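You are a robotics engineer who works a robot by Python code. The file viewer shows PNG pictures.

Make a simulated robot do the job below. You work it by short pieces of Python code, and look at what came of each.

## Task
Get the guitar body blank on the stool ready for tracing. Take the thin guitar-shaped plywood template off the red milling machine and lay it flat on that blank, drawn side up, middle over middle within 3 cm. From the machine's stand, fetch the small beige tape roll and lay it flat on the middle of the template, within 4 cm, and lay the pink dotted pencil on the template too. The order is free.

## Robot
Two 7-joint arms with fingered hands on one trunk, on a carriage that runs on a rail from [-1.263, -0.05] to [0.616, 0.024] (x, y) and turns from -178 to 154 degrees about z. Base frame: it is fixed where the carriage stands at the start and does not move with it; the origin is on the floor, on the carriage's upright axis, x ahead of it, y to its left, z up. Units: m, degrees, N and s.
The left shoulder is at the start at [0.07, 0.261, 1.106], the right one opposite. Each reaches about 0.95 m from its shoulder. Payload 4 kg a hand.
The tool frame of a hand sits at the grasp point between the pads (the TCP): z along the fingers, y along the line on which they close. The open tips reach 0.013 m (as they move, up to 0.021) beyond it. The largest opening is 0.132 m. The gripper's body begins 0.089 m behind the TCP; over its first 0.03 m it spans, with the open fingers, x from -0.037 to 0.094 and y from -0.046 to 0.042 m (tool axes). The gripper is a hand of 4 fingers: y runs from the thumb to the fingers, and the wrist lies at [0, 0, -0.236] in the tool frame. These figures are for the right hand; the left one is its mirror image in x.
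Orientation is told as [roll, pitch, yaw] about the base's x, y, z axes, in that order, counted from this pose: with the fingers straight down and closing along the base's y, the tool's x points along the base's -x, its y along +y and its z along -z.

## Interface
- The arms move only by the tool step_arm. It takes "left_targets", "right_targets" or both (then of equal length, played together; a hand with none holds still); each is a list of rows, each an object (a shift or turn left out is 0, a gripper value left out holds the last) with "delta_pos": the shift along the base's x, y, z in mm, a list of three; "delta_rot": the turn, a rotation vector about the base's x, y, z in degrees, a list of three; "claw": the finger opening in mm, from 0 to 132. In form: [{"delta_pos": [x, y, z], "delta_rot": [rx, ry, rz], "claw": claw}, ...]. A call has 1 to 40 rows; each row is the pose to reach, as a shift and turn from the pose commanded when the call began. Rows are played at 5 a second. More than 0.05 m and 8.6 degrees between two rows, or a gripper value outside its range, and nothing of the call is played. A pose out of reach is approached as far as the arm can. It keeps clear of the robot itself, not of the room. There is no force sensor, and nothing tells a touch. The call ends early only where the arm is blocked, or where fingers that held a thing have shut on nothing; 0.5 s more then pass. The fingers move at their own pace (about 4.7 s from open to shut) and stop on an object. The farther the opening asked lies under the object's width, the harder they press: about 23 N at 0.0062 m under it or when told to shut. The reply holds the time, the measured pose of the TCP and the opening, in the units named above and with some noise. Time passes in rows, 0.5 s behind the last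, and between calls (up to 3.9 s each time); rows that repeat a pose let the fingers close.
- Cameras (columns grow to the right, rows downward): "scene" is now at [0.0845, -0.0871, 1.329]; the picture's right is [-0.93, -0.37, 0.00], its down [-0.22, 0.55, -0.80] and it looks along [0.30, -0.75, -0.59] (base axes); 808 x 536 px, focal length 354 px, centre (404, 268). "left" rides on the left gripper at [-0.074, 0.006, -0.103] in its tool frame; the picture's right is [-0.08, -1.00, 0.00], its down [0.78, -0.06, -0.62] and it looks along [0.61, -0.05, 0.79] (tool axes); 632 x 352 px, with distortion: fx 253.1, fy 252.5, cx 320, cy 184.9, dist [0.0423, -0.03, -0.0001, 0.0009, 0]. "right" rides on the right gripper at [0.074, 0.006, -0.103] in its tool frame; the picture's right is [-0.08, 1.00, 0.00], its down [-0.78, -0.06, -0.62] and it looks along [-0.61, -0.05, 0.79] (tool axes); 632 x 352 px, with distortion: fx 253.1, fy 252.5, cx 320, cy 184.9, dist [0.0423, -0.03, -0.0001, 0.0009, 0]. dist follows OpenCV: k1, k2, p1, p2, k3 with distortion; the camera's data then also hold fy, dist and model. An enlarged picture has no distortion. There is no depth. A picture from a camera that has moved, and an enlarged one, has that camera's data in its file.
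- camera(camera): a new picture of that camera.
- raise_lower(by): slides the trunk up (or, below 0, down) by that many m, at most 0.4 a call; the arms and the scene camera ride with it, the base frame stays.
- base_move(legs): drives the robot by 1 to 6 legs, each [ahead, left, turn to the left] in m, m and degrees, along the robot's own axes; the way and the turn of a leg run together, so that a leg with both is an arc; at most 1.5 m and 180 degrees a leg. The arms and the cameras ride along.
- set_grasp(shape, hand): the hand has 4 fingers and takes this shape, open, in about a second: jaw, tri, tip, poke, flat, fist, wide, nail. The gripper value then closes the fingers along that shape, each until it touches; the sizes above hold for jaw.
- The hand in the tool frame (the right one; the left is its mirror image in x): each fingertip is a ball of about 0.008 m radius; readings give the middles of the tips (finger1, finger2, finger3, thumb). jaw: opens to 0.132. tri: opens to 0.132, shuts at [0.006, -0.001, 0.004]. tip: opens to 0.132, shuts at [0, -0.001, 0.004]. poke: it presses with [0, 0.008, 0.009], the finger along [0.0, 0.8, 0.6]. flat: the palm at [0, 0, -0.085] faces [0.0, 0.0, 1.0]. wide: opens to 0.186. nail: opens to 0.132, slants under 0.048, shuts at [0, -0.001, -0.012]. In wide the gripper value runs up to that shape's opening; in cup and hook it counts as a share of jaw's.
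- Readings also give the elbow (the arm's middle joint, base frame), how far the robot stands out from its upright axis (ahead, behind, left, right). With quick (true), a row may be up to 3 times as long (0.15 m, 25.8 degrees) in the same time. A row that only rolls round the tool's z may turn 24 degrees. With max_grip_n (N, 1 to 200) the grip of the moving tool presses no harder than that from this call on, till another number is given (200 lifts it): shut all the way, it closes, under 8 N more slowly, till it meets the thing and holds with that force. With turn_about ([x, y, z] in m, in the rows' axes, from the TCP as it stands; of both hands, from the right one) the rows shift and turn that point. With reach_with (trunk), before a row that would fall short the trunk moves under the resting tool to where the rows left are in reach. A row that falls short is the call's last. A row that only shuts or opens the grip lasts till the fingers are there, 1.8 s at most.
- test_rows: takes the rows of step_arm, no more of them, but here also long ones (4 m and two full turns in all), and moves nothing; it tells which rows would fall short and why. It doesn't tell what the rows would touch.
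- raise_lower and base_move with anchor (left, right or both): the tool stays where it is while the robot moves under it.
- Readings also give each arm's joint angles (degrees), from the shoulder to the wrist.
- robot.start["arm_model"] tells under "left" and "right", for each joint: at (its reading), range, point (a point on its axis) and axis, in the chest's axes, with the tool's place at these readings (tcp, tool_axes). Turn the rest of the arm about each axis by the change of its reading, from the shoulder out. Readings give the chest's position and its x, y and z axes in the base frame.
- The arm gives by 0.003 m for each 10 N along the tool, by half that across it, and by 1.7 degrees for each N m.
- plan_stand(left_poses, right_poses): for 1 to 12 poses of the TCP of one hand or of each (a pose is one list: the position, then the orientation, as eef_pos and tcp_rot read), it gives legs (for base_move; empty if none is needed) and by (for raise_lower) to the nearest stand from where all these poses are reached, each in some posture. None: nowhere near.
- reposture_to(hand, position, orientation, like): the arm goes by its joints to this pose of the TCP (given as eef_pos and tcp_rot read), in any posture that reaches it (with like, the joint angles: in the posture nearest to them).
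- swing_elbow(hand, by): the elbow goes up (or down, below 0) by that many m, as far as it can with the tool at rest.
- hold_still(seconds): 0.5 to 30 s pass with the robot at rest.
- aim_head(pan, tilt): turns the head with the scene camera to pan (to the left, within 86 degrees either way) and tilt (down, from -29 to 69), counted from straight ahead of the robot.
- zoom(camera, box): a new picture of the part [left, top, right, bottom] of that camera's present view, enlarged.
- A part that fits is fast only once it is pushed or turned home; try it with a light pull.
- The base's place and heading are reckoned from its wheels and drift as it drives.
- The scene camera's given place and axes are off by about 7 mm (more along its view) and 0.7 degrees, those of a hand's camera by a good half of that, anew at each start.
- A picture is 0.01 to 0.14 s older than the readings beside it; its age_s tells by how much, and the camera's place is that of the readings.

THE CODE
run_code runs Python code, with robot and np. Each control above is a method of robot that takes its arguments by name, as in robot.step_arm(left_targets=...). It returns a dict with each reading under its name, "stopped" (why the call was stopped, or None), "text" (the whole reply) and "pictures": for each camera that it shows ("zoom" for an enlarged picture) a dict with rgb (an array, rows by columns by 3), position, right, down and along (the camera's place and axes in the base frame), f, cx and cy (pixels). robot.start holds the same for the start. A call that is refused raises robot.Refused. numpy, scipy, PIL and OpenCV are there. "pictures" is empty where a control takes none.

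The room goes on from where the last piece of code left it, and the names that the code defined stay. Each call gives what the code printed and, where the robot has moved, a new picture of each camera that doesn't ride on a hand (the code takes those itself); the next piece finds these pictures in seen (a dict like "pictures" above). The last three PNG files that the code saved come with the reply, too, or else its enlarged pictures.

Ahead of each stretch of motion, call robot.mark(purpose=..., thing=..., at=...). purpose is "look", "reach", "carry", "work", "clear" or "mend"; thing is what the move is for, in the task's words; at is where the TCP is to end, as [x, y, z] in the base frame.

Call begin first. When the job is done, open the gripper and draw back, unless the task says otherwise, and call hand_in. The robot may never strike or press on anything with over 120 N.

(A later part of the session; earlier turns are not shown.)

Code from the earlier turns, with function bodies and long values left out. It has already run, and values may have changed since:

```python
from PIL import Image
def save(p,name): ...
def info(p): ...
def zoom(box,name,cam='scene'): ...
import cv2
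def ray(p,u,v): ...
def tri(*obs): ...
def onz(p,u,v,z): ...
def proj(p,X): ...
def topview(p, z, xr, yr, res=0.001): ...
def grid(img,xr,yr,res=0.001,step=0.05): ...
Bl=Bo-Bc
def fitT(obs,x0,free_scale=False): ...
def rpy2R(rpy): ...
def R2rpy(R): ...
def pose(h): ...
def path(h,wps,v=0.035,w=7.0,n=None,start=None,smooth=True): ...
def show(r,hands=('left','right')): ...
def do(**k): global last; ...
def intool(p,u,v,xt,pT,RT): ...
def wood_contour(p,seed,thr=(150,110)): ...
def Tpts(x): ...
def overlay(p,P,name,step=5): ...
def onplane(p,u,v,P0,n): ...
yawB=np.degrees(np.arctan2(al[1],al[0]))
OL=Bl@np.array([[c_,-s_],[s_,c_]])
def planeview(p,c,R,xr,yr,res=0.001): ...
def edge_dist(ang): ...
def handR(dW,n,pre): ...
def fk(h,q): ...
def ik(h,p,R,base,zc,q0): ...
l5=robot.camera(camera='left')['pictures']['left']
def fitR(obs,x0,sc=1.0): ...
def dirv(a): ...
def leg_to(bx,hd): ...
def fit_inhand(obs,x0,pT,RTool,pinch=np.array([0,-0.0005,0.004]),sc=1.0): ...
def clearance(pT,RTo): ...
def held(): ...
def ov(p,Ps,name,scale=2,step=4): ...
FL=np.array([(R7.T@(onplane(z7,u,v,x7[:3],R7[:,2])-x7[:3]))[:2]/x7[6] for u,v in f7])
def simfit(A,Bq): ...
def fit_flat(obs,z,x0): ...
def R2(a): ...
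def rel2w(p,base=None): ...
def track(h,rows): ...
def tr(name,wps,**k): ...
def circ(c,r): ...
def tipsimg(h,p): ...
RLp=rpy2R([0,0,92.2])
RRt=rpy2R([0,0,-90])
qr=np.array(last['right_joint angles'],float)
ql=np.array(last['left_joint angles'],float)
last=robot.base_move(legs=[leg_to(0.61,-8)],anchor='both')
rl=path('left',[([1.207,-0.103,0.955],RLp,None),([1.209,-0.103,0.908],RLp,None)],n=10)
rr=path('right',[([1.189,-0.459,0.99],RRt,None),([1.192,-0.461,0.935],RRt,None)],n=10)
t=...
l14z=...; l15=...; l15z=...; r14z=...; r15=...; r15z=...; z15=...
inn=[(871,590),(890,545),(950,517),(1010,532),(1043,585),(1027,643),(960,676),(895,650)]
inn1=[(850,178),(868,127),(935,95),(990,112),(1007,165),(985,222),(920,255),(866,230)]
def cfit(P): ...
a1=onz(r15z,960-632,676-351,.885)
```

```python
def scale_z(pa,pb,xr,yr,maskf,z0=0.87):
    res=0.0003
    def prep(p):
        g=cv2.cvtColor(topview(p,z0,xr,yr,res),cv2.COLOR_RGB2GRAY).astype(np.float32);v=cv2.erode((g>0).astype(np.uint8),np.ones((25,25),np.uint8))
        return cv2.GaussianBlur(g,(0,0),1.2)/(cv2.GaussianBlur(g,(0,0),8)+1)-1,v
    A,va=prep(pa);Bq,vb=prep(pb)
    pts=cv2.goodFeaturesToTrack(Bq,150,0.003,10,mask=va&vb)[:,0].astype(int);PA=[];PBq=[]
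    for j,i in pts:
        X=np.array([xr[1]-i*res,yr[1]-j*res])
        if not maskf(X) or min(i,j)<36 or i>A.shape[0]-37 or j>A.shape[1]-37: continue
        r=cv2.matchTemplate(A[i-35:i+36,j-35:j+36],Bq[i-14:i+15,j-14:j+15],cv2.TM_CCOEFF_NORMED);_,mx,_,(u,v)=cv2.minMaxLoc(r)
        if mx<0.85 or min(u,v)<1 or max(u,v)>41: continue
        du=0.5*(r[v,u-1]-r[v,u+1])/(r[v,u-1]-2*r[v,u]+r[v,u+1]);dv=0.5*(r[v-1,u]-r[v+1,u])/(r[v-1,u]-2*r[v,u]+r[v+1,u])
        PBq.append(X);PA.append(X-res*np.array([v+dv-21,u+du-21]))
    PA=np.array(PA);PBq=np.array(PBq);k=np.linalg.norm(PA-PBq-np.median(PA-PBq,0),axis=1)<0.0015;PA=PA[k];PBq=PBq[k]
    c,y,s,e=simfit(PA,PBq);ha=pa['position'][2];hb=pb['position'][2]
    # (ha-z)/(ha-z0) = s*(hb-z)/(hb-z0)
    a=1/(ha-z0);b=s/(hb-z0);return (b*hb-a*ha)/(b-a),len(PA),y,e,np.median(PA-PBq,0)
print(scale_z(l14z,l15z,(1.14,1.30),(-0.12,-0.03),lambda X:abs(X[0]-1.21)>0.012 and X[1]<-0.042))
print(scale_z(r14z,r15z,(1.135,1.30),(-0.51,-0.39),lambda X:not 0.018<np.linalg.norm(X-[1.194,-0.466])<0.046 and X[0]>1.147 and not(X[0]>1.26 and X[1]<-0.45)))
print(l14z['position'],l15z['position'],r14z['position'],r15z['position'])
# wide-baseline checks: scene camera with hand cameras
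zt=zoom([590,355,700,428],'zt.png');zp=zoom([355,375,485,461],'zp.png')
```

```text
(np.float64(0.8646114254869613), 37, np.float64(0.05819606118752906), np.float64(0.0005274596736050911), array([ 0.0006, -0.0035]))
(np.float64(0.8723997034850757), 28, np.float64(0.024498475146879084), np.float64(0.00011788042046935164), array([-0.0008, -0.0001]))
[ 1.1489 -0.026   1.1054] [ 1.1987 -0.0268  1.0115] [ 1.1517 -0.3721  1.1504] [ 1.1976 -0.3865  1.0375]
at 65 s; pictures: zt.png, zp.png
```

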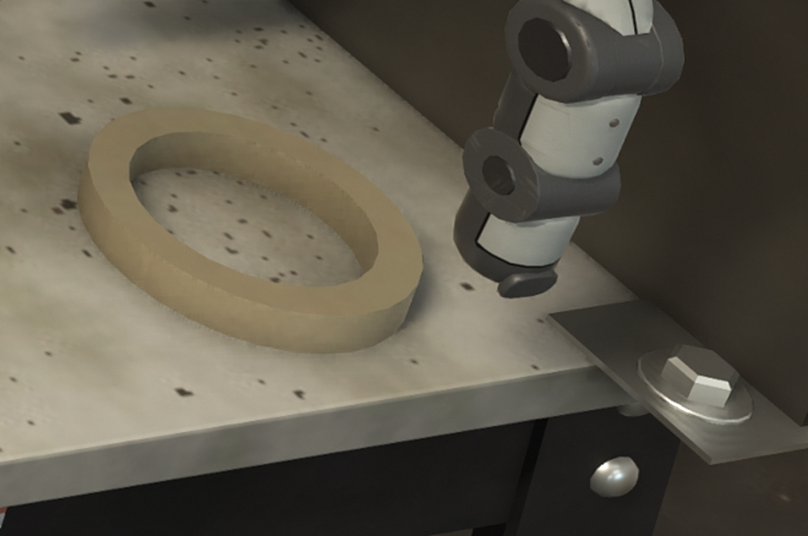

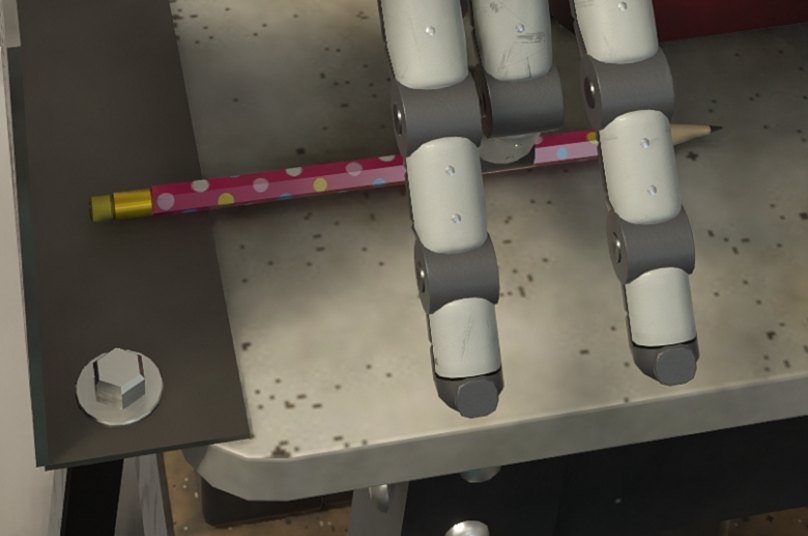

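```python
print('speck',*tri((zp,282,449),(l15z,109,20)),'dot',*tri((zp,261,185),(l15z,324,109)),*tri((zp,354,169),(l15z,314,236)),'point',*tri((zp,722,127),(l15,321,226)))
print('R',*tri((zt,70,118),(r15z,1109-632,540-351)),*tri((zt,183,392),(r15z,797-632,445-351)),*tri((zt,299,394),(r15z,805-632,540-351)))
zq=zoom([365,360,500,450],'zq.png')
l15y=zoom([180,0,460,156],'l15y.png','left')
print(scale_z(zq,l15y,(1.135,1.30),(-0.13,-0.03),lambda X:abs(X[0]-1.21)>0.012 and X[1]<-0.04,0.872))
print(scale_z(zt,r15z,(1.135,1.30),(-0.51,-0.39),lambda X:not 0.018<np.linalg.norm(X-[1.194,-0.466])<0.046 and X[0]>1.147 and not(X[0]>1.26 and X[1]<-0.45),0.872))
print('pencil point from the side view',*tri((l5,90,124.5),(l15,321,226)),*tri((l5,90,124.5),(zp,722,127)))
```

```text
speck [ 1.1576 -0.046   0.8364] [0.003, 0.003] dot [ 1.2092 -0.0497  0.8772] [0.0005, 0.0005] [ 1.2112 -0.0759  0.8769] [0.0009, 0.0009] point [ 1.2181 -0.1854  0.868 ] [0.0023, 0.0023]
R [ 1.2393 -0.4492  0.8762] [0.0024, 0.0024] [ 1.1513 -0.4169  0.8744] [0.0026, 0.0026] [ 1.147  -0.4435  0.8737] [0.0027, 0.0027]
(np.float64(0.861282944426694), 7, np.float64(-0.22602171104858726), np.float64(0.00010582129727925974), array([-0.0027, -0.0017]))
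code26:5: RuntimeWarning: invalid value encountered in scalar divide
  a=A-A.mean(0);b=Bq-Bq.mean(0);za=a[:,0]+1j*a[:,1];zb=b[:,0]+1j*b[:,1];k=(za.conj()@zb)/(za.conj()@za)
(np.float64(nan), 1, np.float64(nan), np.float64(nan), array([-0.0006,  0.0006]))
pencil point from the side view [ 1.2143 -0.1772  0.8779] [0.004, 0.004] [ 1.214  -0.1838  0.8774] [0.0018, 0.0018]
at 65 s; pictures: zq.png, l15y.png
```

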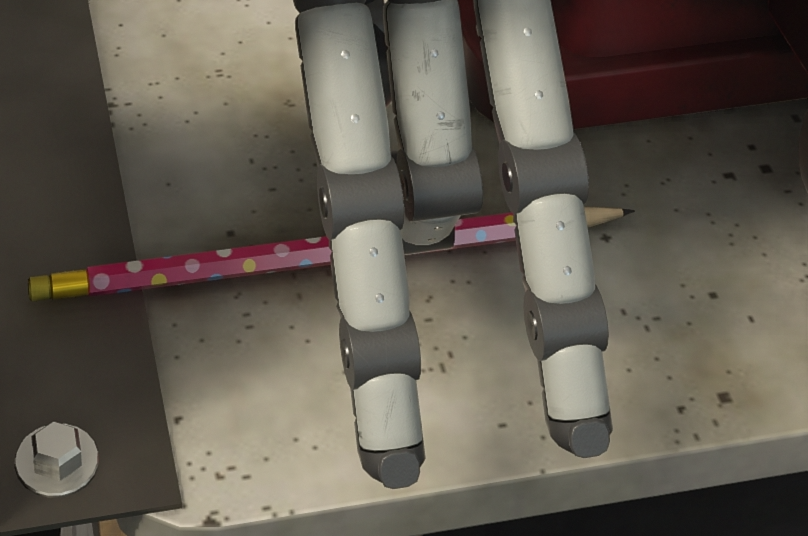

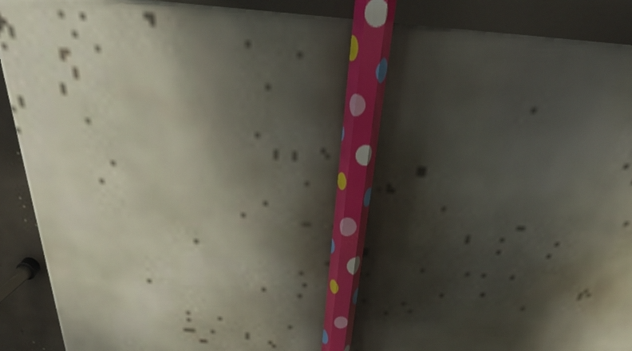

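```python
rl=path('left',[([1.2115,-0.099,0.89],RLp,None),([1.212,-0.098,0.872],RLp,None)],n=6)
rr=path('right',[([1.194,-0.4625,0.91],RRt,92),([1.1945,-0.463,0.888],RRt,92)],n=6)
do(left_targets=rl,right_targets=rr)
l16z=zoom([220,100,430,217],'l16z.png','left');r16z=zoom([160,70,490,254],'r16z.png','right')
z16=zoom([590,345,700,418],'z16.png')
```

```text
t 67.1 stopped None base [0.6109, 0.0236, -8.1] chest [0.6099, 0.0238, 1.1071]
left [1.2137, -0.0986, 0.8732] [0.1, -0.3, 92.2] gap 0.0199 elbow [1.0866, 0.2184, 1.101] q [88.8, 5.0, -88.1, 81.4, 88.6, -91.9, -93.3] 
  tips [[-0.0235, 0.1034, -0.0123], [-0.0002, 0.0184, -0.0116], [0.0227, 0.102, -0.0122], [0.0001, -0.0203, -0.0125]]
right [1.1969, -0.4624, 0.8888] [0.2, 0.2, -90.0] gap 0.0911 elbow [0.8696, -0.518, 1.2187] q [-62.6, 136.8, 49.7, 88.1, 111.4, -70.9, 26.1] 
  tips [[0.0238, 0.0545, 0.0051], [0.0, 0.0542, 0.0053], [-0.0232, 0.0538, 0.0045], [0.0, -0.0561, 0.0042]]
at 67 s; pictures: scene, l16z.png, r16z.png, z16.png
```

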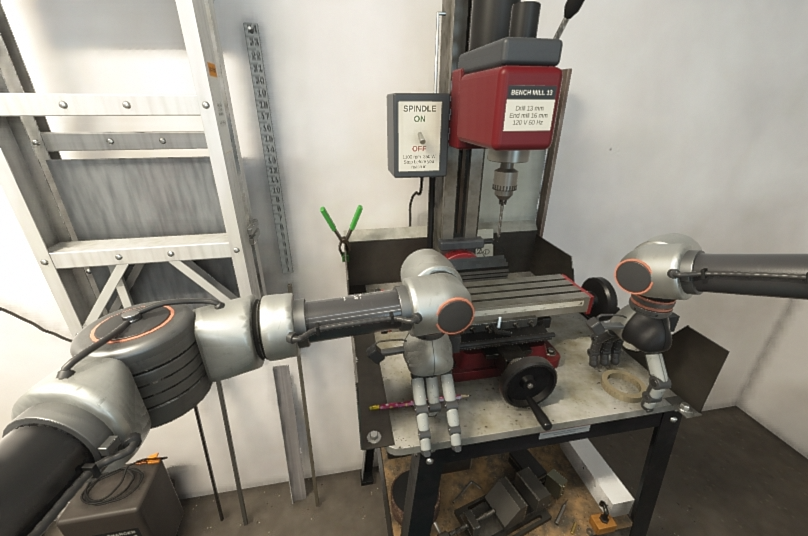

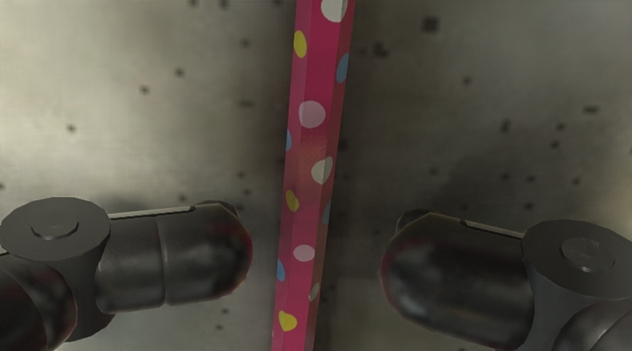

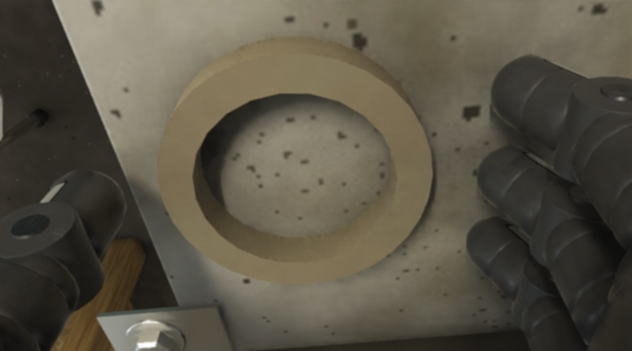

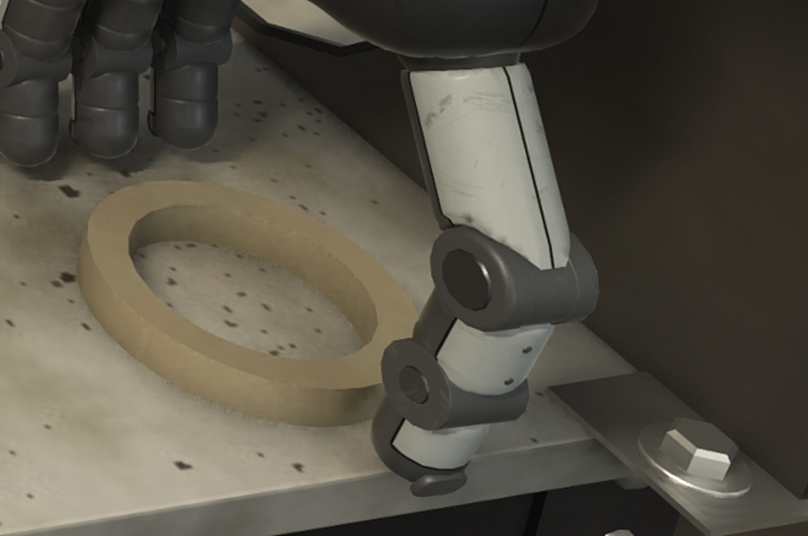

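```python
rl=[{'delta_pos':[-1.5,0,-4]},{'delta_pos':[-1.7,0,-7.3]},{'delta_pos':[-1.7,0,-7.3],'claw':0}]
rr=[{'delta_pos':[-1.2,0,-2]},{'delta_pos':[-1.4,0,-3.8]},{'delta_pos':[-1.4,0,-3.8],'claw':0}]
do(left_targets=rl,right_targets=rr,max_grip_n=5)
l17z=zoom([220,100,430,217],'l17z.png','left');r17z=zoom([160,70,490,254],'r17z.png','right')
z17=zoom([590,345,700,418],'z17.png')
```

```text
t 70.4 stopped None base [0.6109, 0.0236, -8.1] chest [0.6093, 0.0241, 1.1071]
left [1.2092, -0.0992, 0.8658] [0.0, -0.2, 92.1] gap 0.0043 elbow [1.0885, 0.2208, 1.0956] q [88.2, 5.1, -88.4, 82.0, 88.1, -91.4, -92.8] 
  tips [[-0.0228, 0.0868, -0.001], [-0.0005, 0.0069, -0.0119], [0.023, 0.0868, -0.0009], [-0.0001, -0.0136, -0.0137]]
right [1.1941, -0.4619, 0.8843] [0.4, 0.0, -90.1] gap 0.0598 elbow [0.8689, -0.52, 1.22] q [-62.9, 136.6, 49.5, 88.6, 111.1, -70.3, 26.4] 
  tips [[0.0222, 0.0285, 0.0063], [-0.0002, 0.0374, 0.005], [-0.0227, 0.0304, 0.005], [0.0003, -0.0456, 0.0043]]
at 70 s; pictures: scene, l17z.png, r17z.png, z17.png
```

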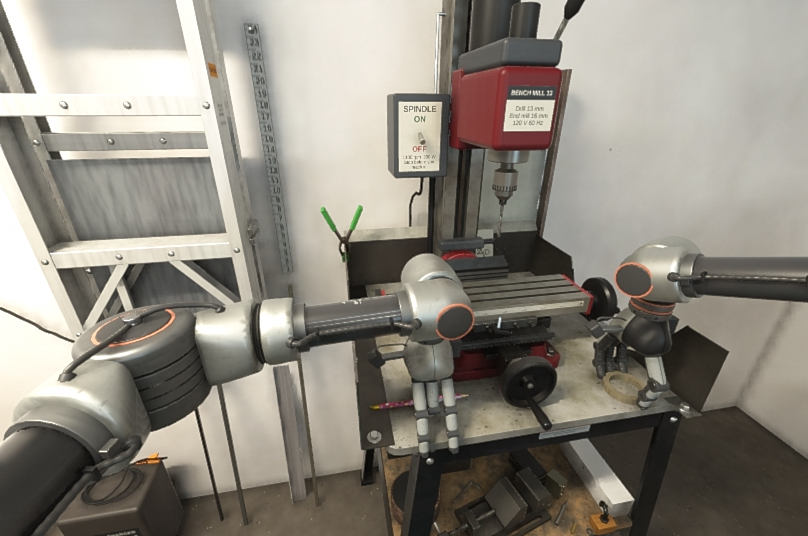

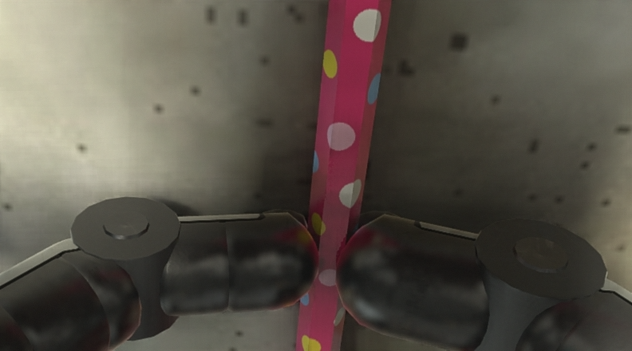

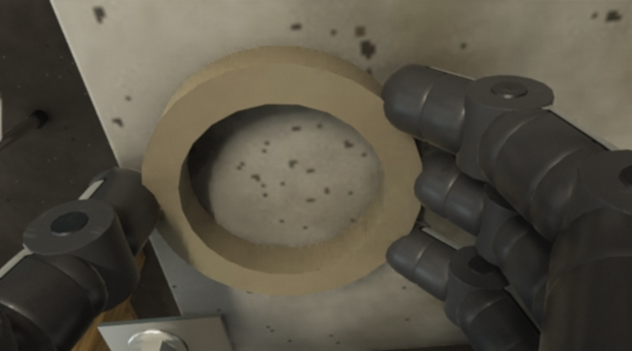

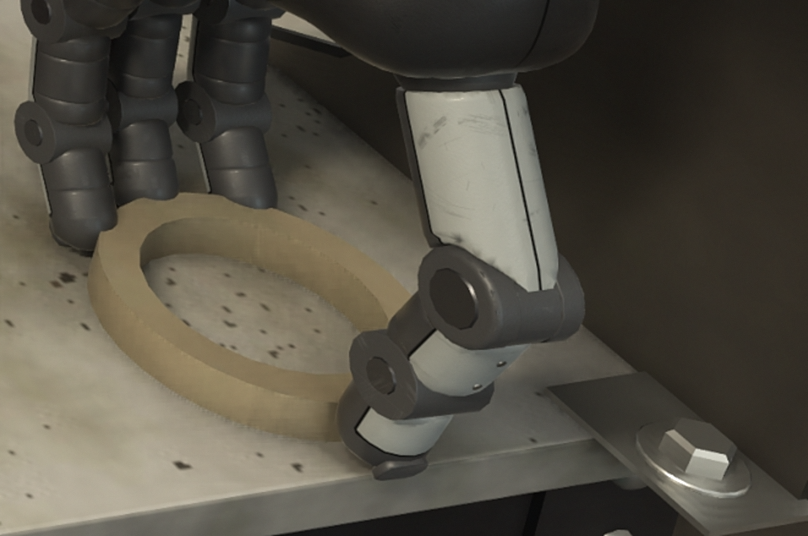

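```python
zL_pick=last['left_eef_pos'][2];zR_pick=last['right_eef_pos'][2];pR17,RR17=pose('right');pL17,RL17=pose('left')
robot.mark(purpose="carry",thing="beige tape roll and pink dotted pencil",at=[0.495,-0.607,0.836])
rl=[{'delta_pos':[0,-0.06*z,z]} for z in (5,12,20,28,36,44)]
rr=[{'delta_pos':[0,0.06*z,z]} for z in (5,12,20,28,36,44)]
do(left_targets=rl,right_targets=rr)
l18=robot.camera(camera='left')['pictures']['left'];r18=robot.camera(camera='right')['pictures']['right']
l18z=zoom([220,100,430,217],'l18z.png','left');r18z=zoom([160,70,490,254],'r18z.png','right')
Image.fromarray(np.hstack([l18['rgb'],r18['rgb']])).save('full.png')
Image.fromarray(np.hstack([l18z['rgb'],r18z['rgb']])).save('pair.png')
z18=zoom([330,270,740,490],'z18.png')
```

```text
t 72.1 stopped None base [0.6109, 0.0236, -8.1] chest [0.61, 0.0239, 1.1071]
left [1.211, -0.1009, 0.9079] [0.0, -0.3, 92.1] gap 0.0021 elbow [1.0852, 0.2145, 1.119] q [91.3, 4.5, -85.6, 80.8, 90.7, -95.0, -93.2] 
  tips [[-0.0233, 0.0827, 0.0017], [-0.0001, 0.0071, -0.0111], [0.0222, 0.0827, 0.002], [0.0002, -0.0116, -0.0127]]
right [1.1945, -0.4614, 0.9281] [0.3, 0.1, -90.0] gap 0.0598 elbow [0.8615, -0.5172, 1.2382] q [-58.9, 136.7, 50.4, 87.9, 113.5, -74.6, 25.5] 
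  tips [[0.0222, 0.0285, 0.0063], [-0.0002, 0.0374, 0.005], [-0.0227, 0.0304, 0.005], [0.0003, -0.0456, 0.0043]]
at 72 s; pictures: scene, full.png, pair.png, z18.png
```

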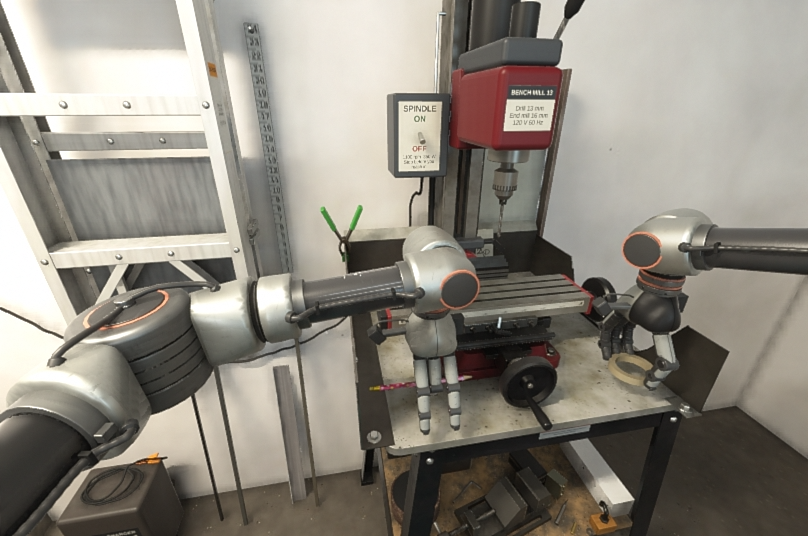

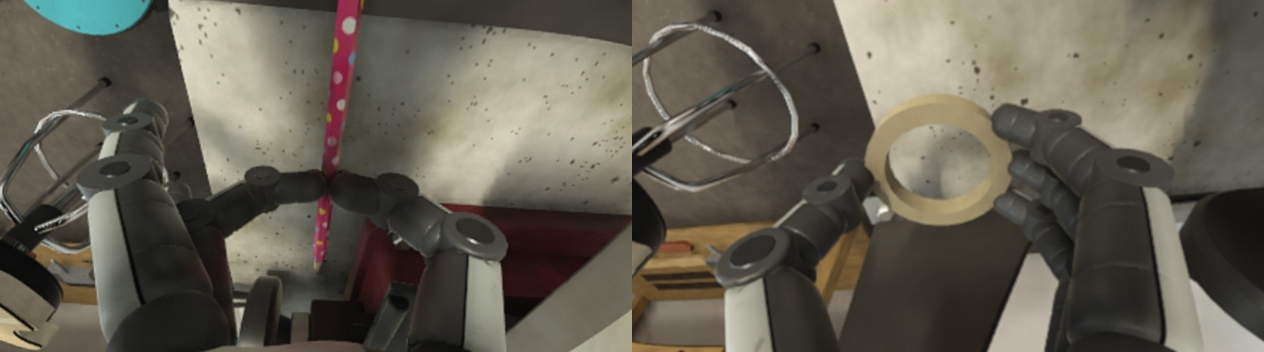

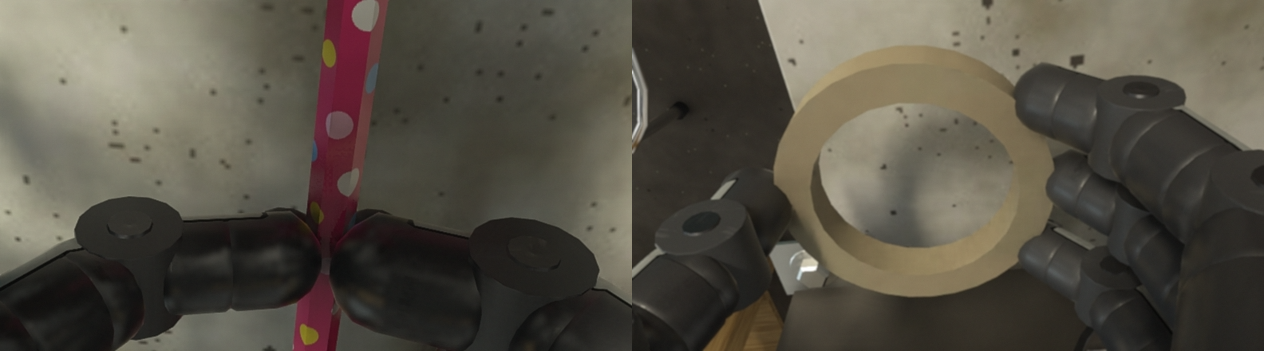

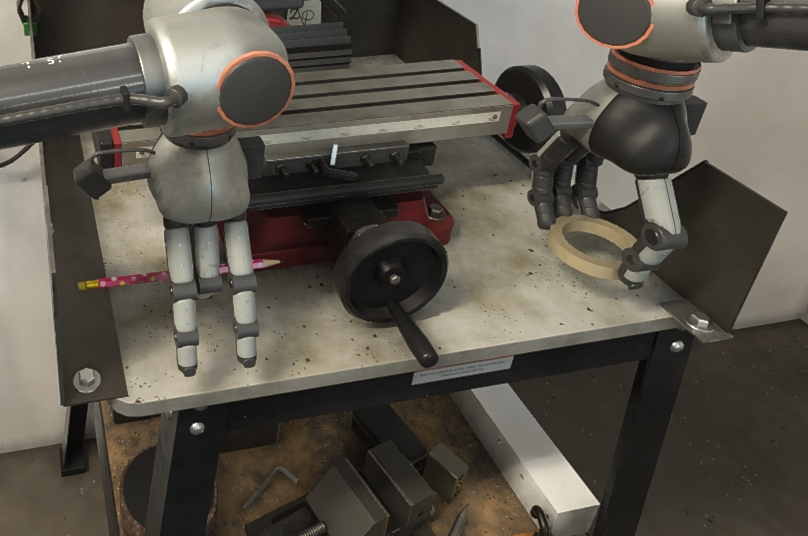

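```python
rl=path('left',[([1.20,-0.10,0.965],RLp,None),([1.18,-0.098,1.01],RLp,None)],n=11)
rr=path('right',[([1.103,-0.39,0.95],RRt,None)],n=11)
t=robot.test_rows(left_targets=rl,right_targets=rr)['text'];print(t)
if t.startswith('every'):
    do(left_targets=rl,right_targets=rr)
    l19=robot.camera(camera='left')['pictures']['left'];r19=robot.camera(camera='right')['pictures']['right']
    def pink(p):
        im=p['rgb'][20:160,325:365].astype(int);return int(((im[...,0]>im[...,1]+50)&(im[...,0]>90)).sum())
    print(pink(l18),pink(l19))
    if last['stopped'] is None and pink(l19)>0.8*pink(l18) and last['right_finger_gap']>0.055:
        last=robot.base_move(legs=[[0,0,-60]]);show(last)
        l19=robot.camera(camera='left')['pictures']['left'];r19=robot.camera(camera='right')['pictures']['right']
    Image.fromarray(np.hstack([l19['rgb'],r19['rgb']])).save('full.png')
```

```text
every row is in reach
left fingertips at the last pose, as now bent (base frame): [[1.097, -0.079, 1.009], [1.173, -0.098, 1.022], [1.099, -0.125, 1.009], [1.192, -0.098, 1.024]]
right fingertips at the last pose, as now bent (base frame): [[1.133, -0.366, 0.944], [1.141, -0.389, 0.945], [1.134, -0.412, 0.945], [1.058, -0.389, 0.946]]
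t 74.7 stopped None base [0.6109, 0.0236, -8.1] chest [0.609, 0.0241, 1.1075]
left [1.1804, -0.0961, 1.0095] [0.0, -0.1, 92.5] gap 0.0021 elbow [1.0791, 0.2244, 1.1728] q [99.5, 5.4, -79.8, 84.6, 98.5, -101.9, -88.2] 
  tips [[-0.0233, 0.0827, 0.0017], [-0.0001, 0.0071, -0.0111], [0.0222, 0.0827, 0.002], [0.0002, -0.0116, -0.0127]]
right [1.104, -0.3897, 0.9496] [0.0, 0.0, -90.1] gap 0.0598 elbow [0.8062, -0.5399, 1.2661] q [-47.7, 130.0, 48.5, 114.3, 111.4, -74.1, 43.4] 
  tips [[0.0222, 0.0285, 0.0063], [-0.0002, 0.0374, 0.005], [-0.0227, 0.0304, 0.005], [0.0003, -0.0456, 0.0043]]
1842 2276
t 78.0 stopped None base [0.6127, 0.0271, -67.5] chest [0.6087, 0.0239, 1.1075]
left [0.7962, -0.5291, 1.0099] [0.2, 0.1, 33.2] gap 0.002 elbow [1.0236, -0.2762, 1.1733] q [99.4, 5.5, -79.6, 84.7, 98.5, -101.8, -88.2] 
  tips [[-0.0233, 0.0827, 0.0017], [-0.0001, 0.0071, -0.0111], [0.0222, 0.0827, 0.002], [0.0002, -0.0116, -0.0127]]
right [0.5058, -0.6118, 0.9497] [0.0, 0.1, -149.4] gap 0.0601 elbow [0.2283, -0.4342, 1.263] q [-47.8, 130.0, 48.5, 114.2, 111.5, -74.1, 43.3] 
  tips [[0.0232, 0.0281, 0.0053], [-0.0002, 0.0374, 0.005], [-0.0232, 0.0301, 0.0062], [0.0003, -0.0456, 0.0043]]
at 78 s; pictures: scene, full.png
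```

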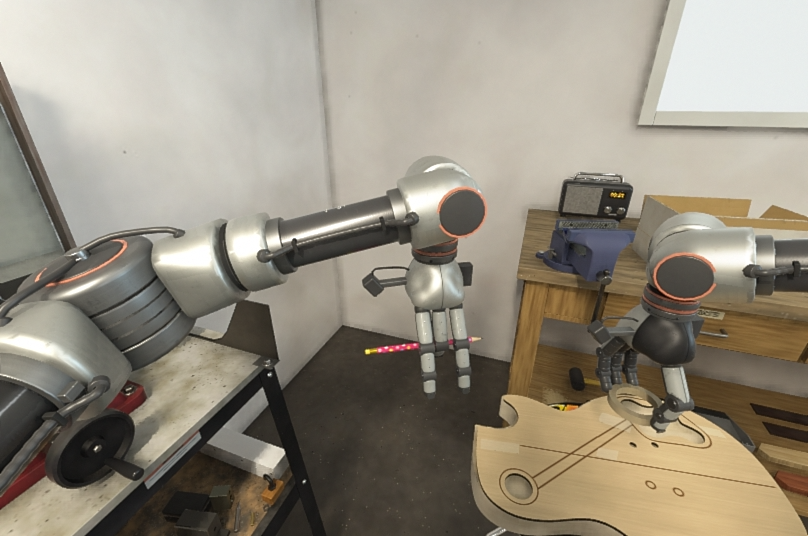

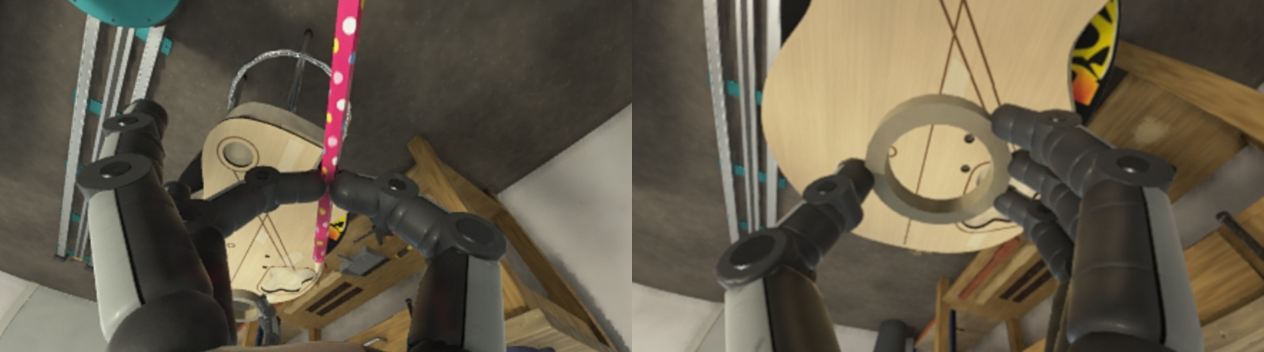

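```python
s19=seen['scene']
f19=[(651,485),(679,492),(633,445),(656,446),None,(521,445),(518,484)]
k=[i for i,f in enumerate(f19) if f]
cS,yS,sS,e=simfit(FL[k],np.array([onz(s19,*f19[i],0.822)[:2] for i in k]));print(cS,yS,sS,e)
r19z=zoom([110,0,510,270],'r19z.png','right')
Pn=np.c_[Bl@R2(yS).T+cS,np.full(len(Bl),0.822)]
bb=(OL.min(0)+OL.max(0))/2;print('bbox centre',bb)
midL=R2(yawB)@(bb/2);mid=cS+R2(yS)@midL;print(mid)
ov(r19z,[Pn,circ(np.r_[mid,0.822],0.036)],'r19z.png',2);ov(s19,[Pn,circ(np.r_[mid,0.822],0.036)],'s19.png',2)
```

```text
[ 0.4764 -0.6086] 0.48125399236794686 0.9896411455089663 0.001457796268527597
bbox centre [ 0.0185 -0.0027]
[ 0.4858 -0.6083]
at 78 s; pictures: r19z.png, s19.png
```

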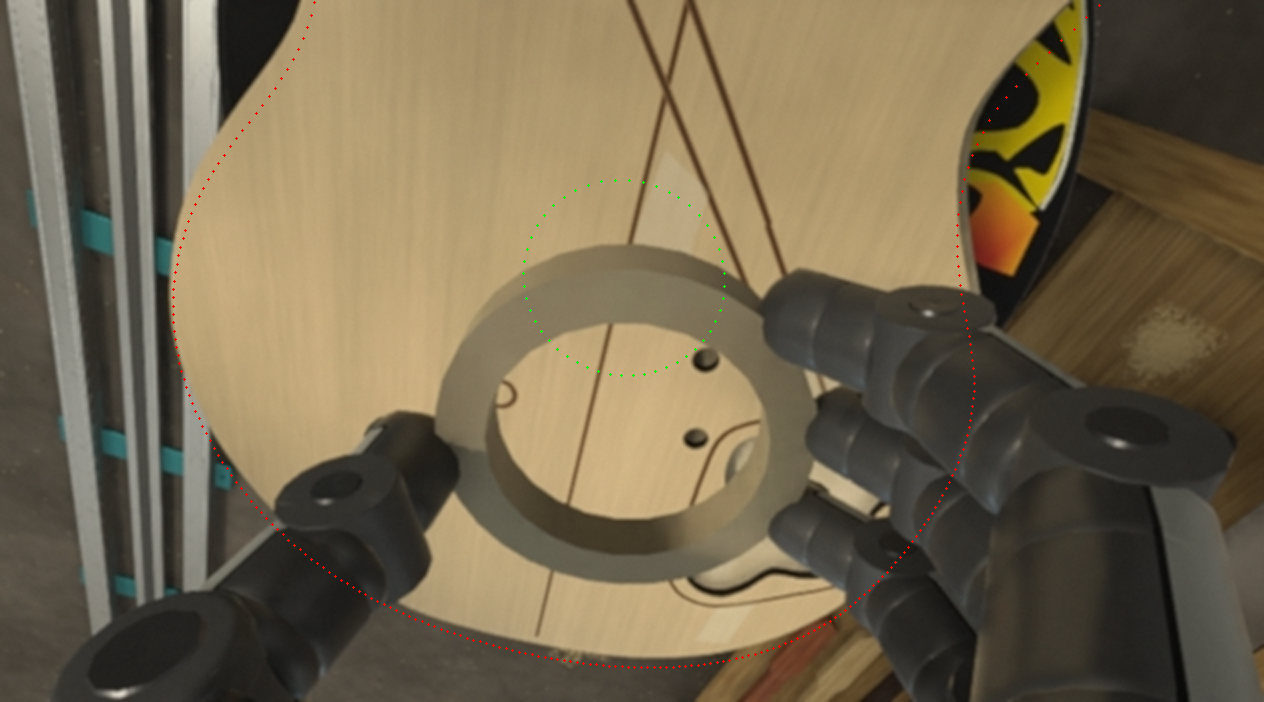

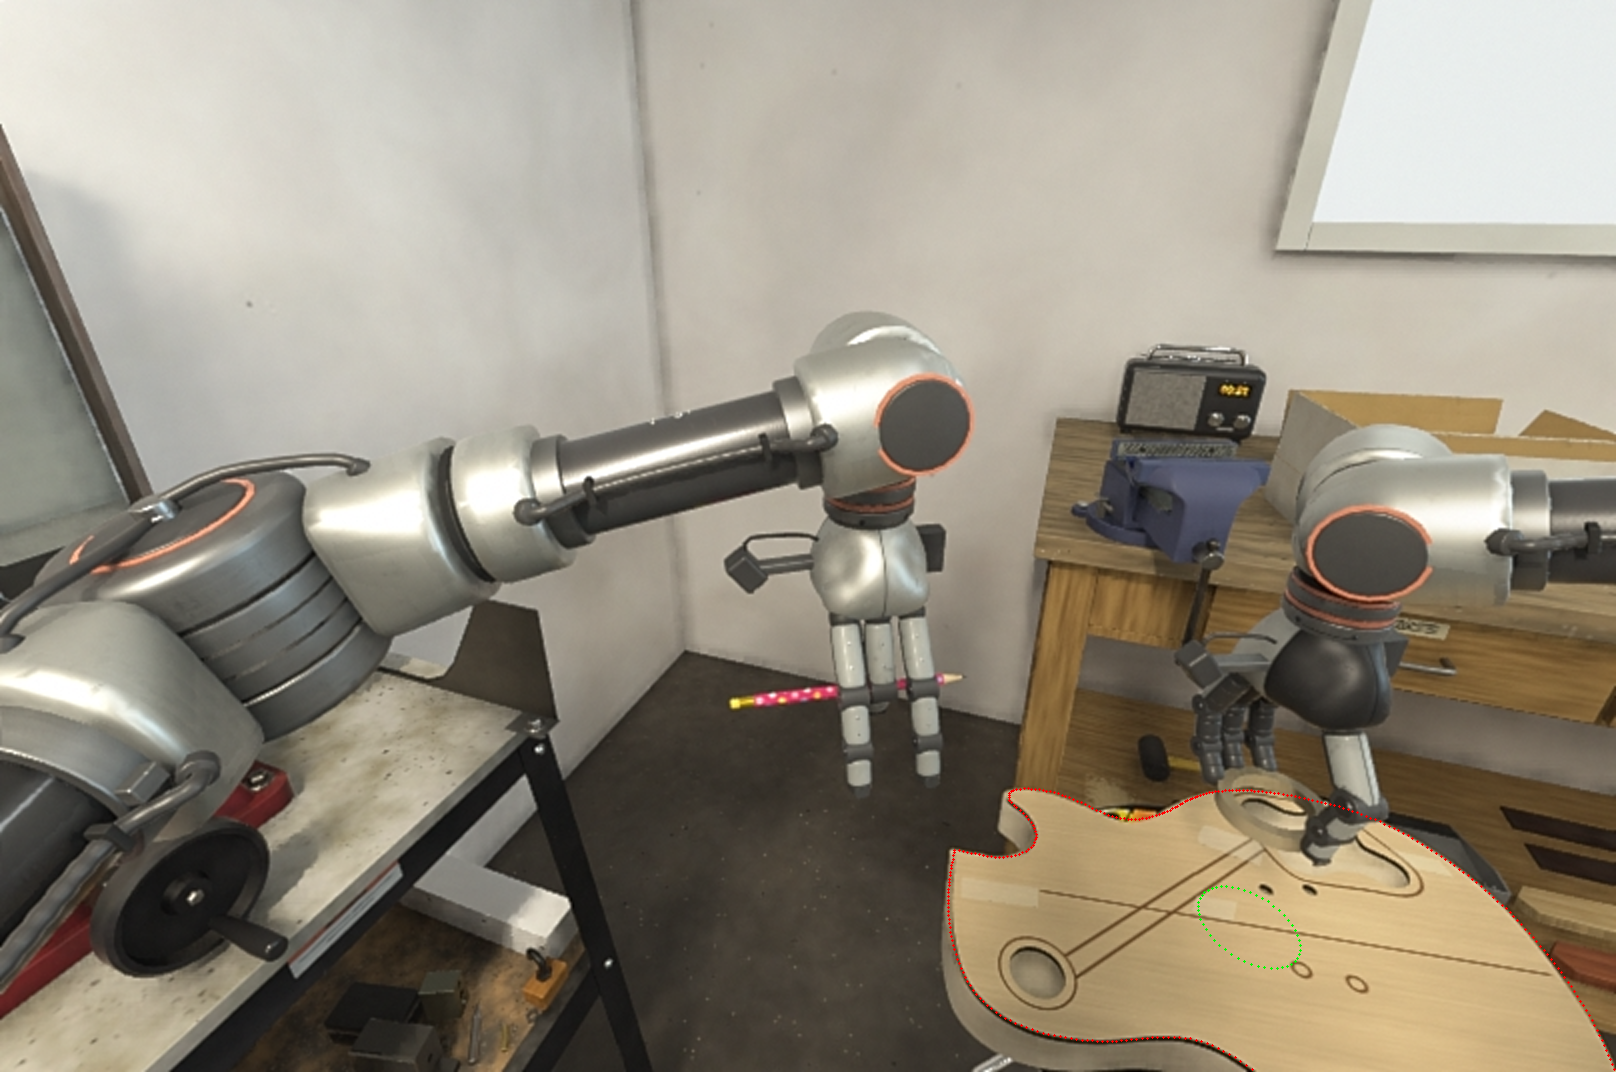

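```python
robot.mark(purpose="carry",thing="beige tape roll",at=[0.490,-0.6115,0.835])
pR,RR=pose('right');RRd=rpy2R([0.2,0,-149.4])
rr=path('right',[([0.492,-0.6115,0.89],RRd,None),([0.490,-0.6115,0.846],RRd,None)],n=8)
t=robot.test_rows(right_targets=rr+[dict(rr[-1],delta_pos=list(np.array(rr[-1]['delta_pos'])-[0,0,14]))])['text'];print(t)
if t.startswith('every'):
    do(right_targets=rr)
    r20z=zoom([110,0,510,270],'r20z.png','right')
    z20=zoom([560,400,740,520],'z20.png')
```

```text
every row is in reach
right fingertips at the last pose, as now bent (base frame): [[0.525, -0.624, 0.827], [0.509, -0.643, 0.827], [0.486, -0.649, 0.826], [0.467, -0.572, 0.828]]
t 80.1 stopped None base [0.6127, 0.0271, -67.5] chest [0.609, 0.0239, 1.1078]
right [0.4907, -0.6112, 0.8463] [0.3, -0.1, -149.3] gap 0.0601 elbow [0.2283, -0.4496, 1.2357] q [-54.4, 130.0, 39.1, 117.1, 101.1, -61.0, 46.0] 
  tips [[0.0232, 0.0281, 0.0053], [-0.0002, 0.0374, 0.005], [-0.0232, 0.0301, 0.0062], [0.0003, -0.0456, 0.0043]]
at 80 s; pictures: scene, r20z.png, z20.png
```

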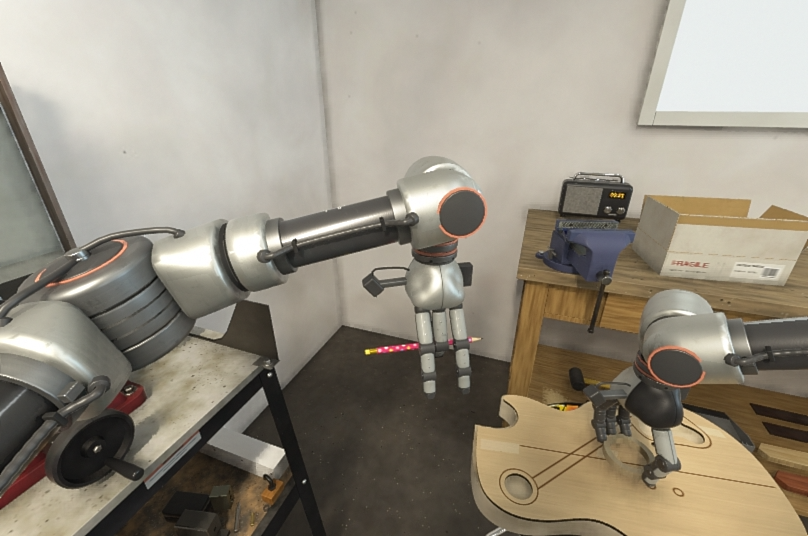

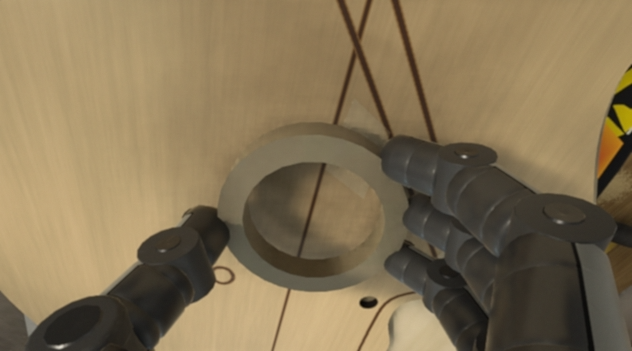

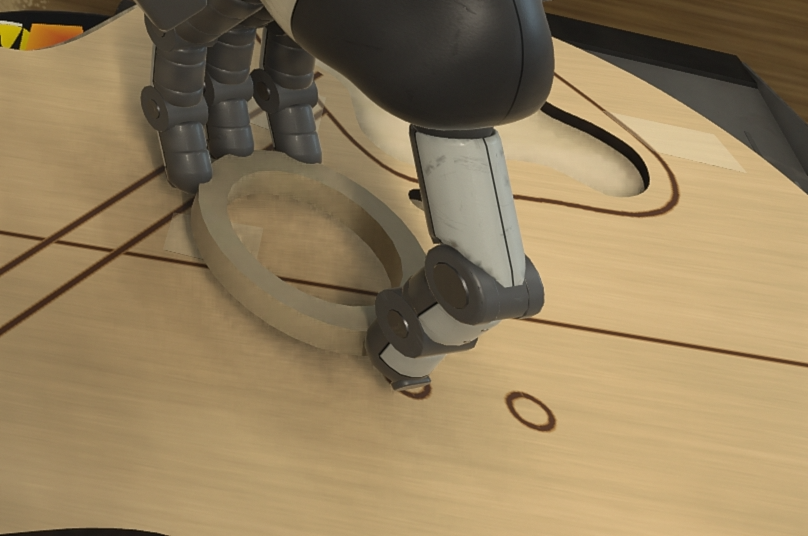

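```python
pa=[(666/2,90/2),(696/2,438/2)];pb_=[(357,47),(368,302)]
for z in (0.816,0.82,0.824,0.828):
    A=np.array([onz(r19z,*p,z) for p in pa]);Bq=np.array([onz(r20z,*p,z) for p in pb_]);print(z,np.linalg.norm(A[0]-A[1]),np.linalg.norm(Bq[0]-Bq[1]),np.linalg.norm(onz(r20z,223,275,z)-onz(r20z,368,302,z)))
print('circle-hole in scene',np.linalg.norm(FL[1]-FL[3])*0.995)
for a1,a2 in zip(pa,pb_): print(tri((r19z,*a1),(r20z,*a2)))
print(tri((z20,49,240),(r20z,357,47)),tri((z20,530,411),(r20z,223,275)))
```

```text
0.816 0.13113028221386036 0.133921368567322 0.08547063735557936
0.82 0.1289077350576932 0.12989668431285709 0.08290202316006982
0.824 0.12668518790152605 0.1258720000583921 0.08033340896456041
0.828 0.12446264074535897 0.12184731580392713 0.07776479476905078
circle-hole in scene 0.08206186204781034
(array([ 0.545 , -0.5956,  0.809 ]), [0.0009, 0.0009])
(array([ 0.4402, -0.6608,  0.8248]), [0.001, 0.001])
(array([ 0.5546, -0.5961,  0.8177]), [0.0098, 0.0098]) (array([ 0.419 , -0.5827,  0.8223]), [0.002, 0.002])
at 80 s; pictures: none, as the robot has not moved
```

```python
rr=[{'delta_pos':[0,0,-z]} for z in (4,8,11,12)]+[{'delta_pos':[0,0,-12],'claw':94}]
do(right_targets=rr)
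if last['right_finger_gap']>0.086:
    pR,RR=pose('right');tgt=pR+[-0.015,0.005,0.11]
    robot.mark(purpose="clear",thing="beige tape roll",at=[float(x) for x in tgt])
    do(right_targets=path('right',[(pR+[0,0,0.03],RR,None),(tgt,RR,None)],n=7))
r21=robot.camera(camera='right')['pictures']['right'];l21=robot.camera(camera='left')['pictures']['left']
Image.fromarray(np.hstack([l21['rgb'],r21['rgb']])).save('full.png')
z21=zoom([460,330,808,536],'z21.png')
```

```text
t 82.5 stopped None base [0.6127, 0.0271, -67.5] chest [0.609, 0.024, 1.1078]
right [0.4907, -0.6115, 0.834] [0.5, 0.0, -149.3] gap 0.0958 elbow [0.231, -0.4549, 1.2334] q [-55.7, 130.2, 38.5, 117.0, 99.8, -59.6, 46.6] 
  tips [[0.0241, 0.0564, 0.005], [0.0001, 0.0542, 0.005], [-0.0232, 0.0556, 0.0053], [0.0002, -0.057, 0.0041]]
t 84.4 stopped None base [0.6127, 0.0271, -67.5] chest [0.609, 0.0227, 1.1073]
right [0.4738, -0.6063, 0.9443] [0.5, 0.0, -149.3] gap 0.0948 elbow [0.2011, -0.4152, 1.2678] q [-42.7, 126.9, 42.0, 117.3, 110.8, -72.2, 41.2] 
  tips [[0.0233, 0.0549, 0.0056], [0.0001, 0.0542, 0.005], [-0.0224, 0.0551, 0.0054], [0.0002, -0.057, 0.0041]]
at 84 s; pictures: scene, full.png, z21.png
```

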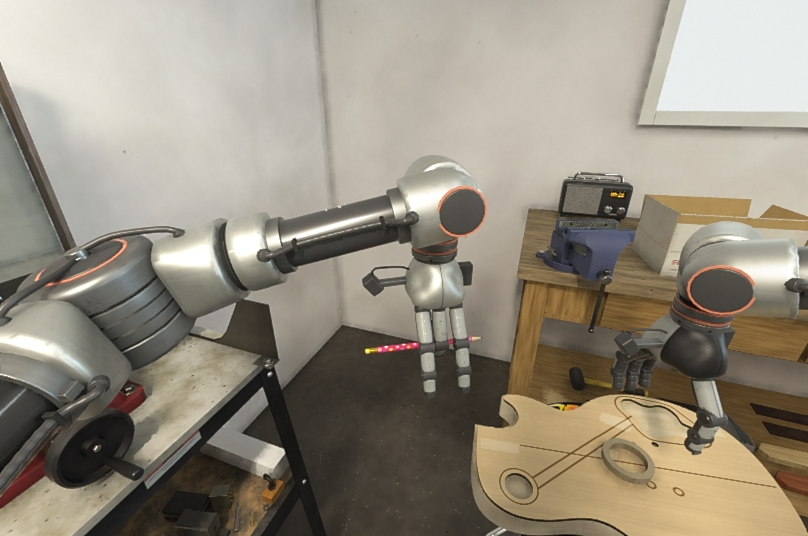

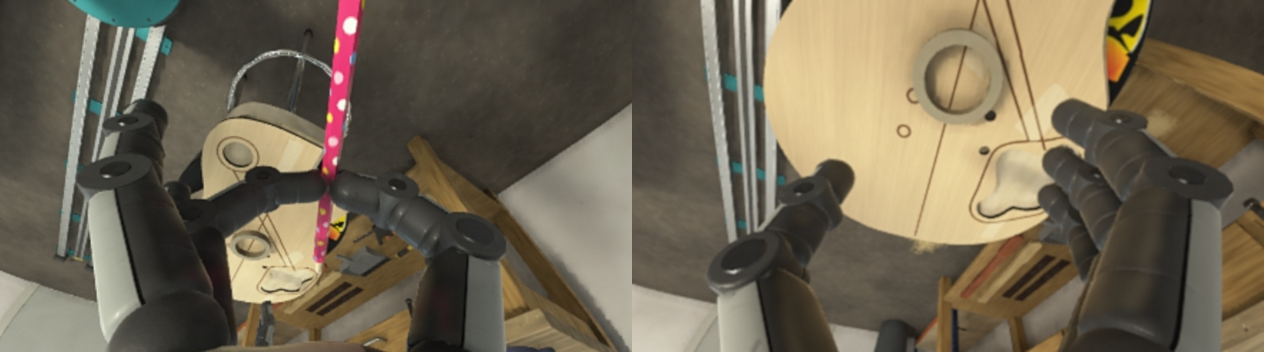

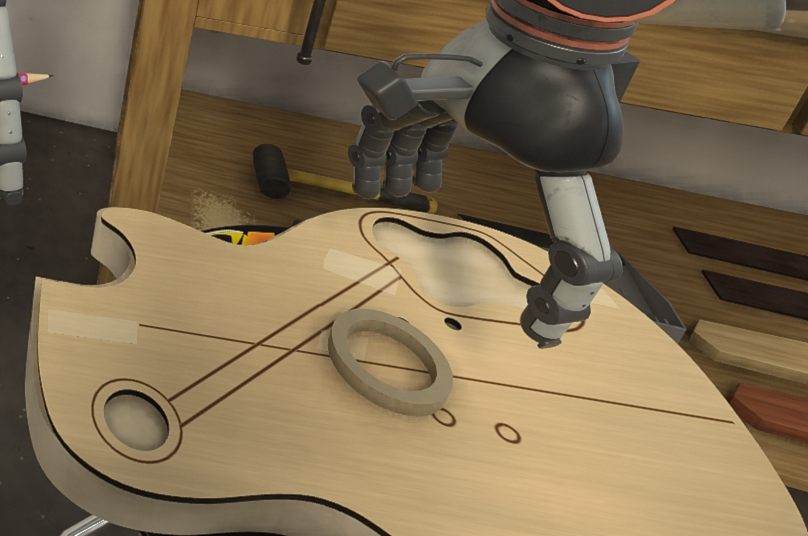

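```python
print('tape centre',onz(z21,391,356,0.834),'mid',mid)
tp=cS+[0.002,0]+R2(yS+yawB)@np.array([-0.068,0.091]);print(tp)
print(ik('left',np.r_[tp,0.817],rpy2R([0,0,11]),[0.611,0.024,-107],1.107,np.array(last['left_joint angles'],float)))
robot.mark(purpose="carry",thing="pink dotted pencil",at=[float(tp[0]),float(tp[1]),0.817])
last=robot.base_move(legs=[[0,0,-39.5]]);show(last)
l22=robot.camera(camera='left')['pictures']['left'];ov(l22,[Pn],'l22.png')
z22=zoom([220,320,545,536],'z22.png')
```

```text
tape centre [ 0.4825 -0.6071  0.834 ] mid [ 0.4858 -0.6083]
[ 0.395  -0.5316]
(array([ 84.,   5., -91.,  85.,  84., -88., -72.]), 0.0, array([ 0.734, -0.476,  1.067]))
t 86.7 stopped None base [0.6082, 0.0241, -106.7] chest [0.6106, 0.0238, 1.1064]
left [0.4049, -0.5225, 1.0093] [0.0, 0.1, -6.0] gap 0.0019 elbow [0.7368, -0.4725, 1.1742] q [99.4, 5.5, -79.6, 84.6, 98.6, -101.8, -88.2] 
  tips [[-0.0233, 0.0827, 0.0017], [-0.0003, 0.007, -0.0121], [0.0222, 0.0827, 0.002], [0.0002, -0.0116, -0.0127]]
right [0.1063, -0.3784, 0.9438] [0.4, 0.1, 171.3] gap 0.0948 elbow [0.0151, -0.0568, 1.2697] q [-42.7, 126.9, 42.0, 117.2, 110.8, -72.2, 41.2] 
  tips [[0.0233, 0.0549, 0.0056], [0.0001, 0.0542, 0.005], [-0.0224, 0.0551, 0.0054], [0.0002, -0.057, 0.0041]]
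at 87 s; pictures: scene, l22.png, z22.png
```

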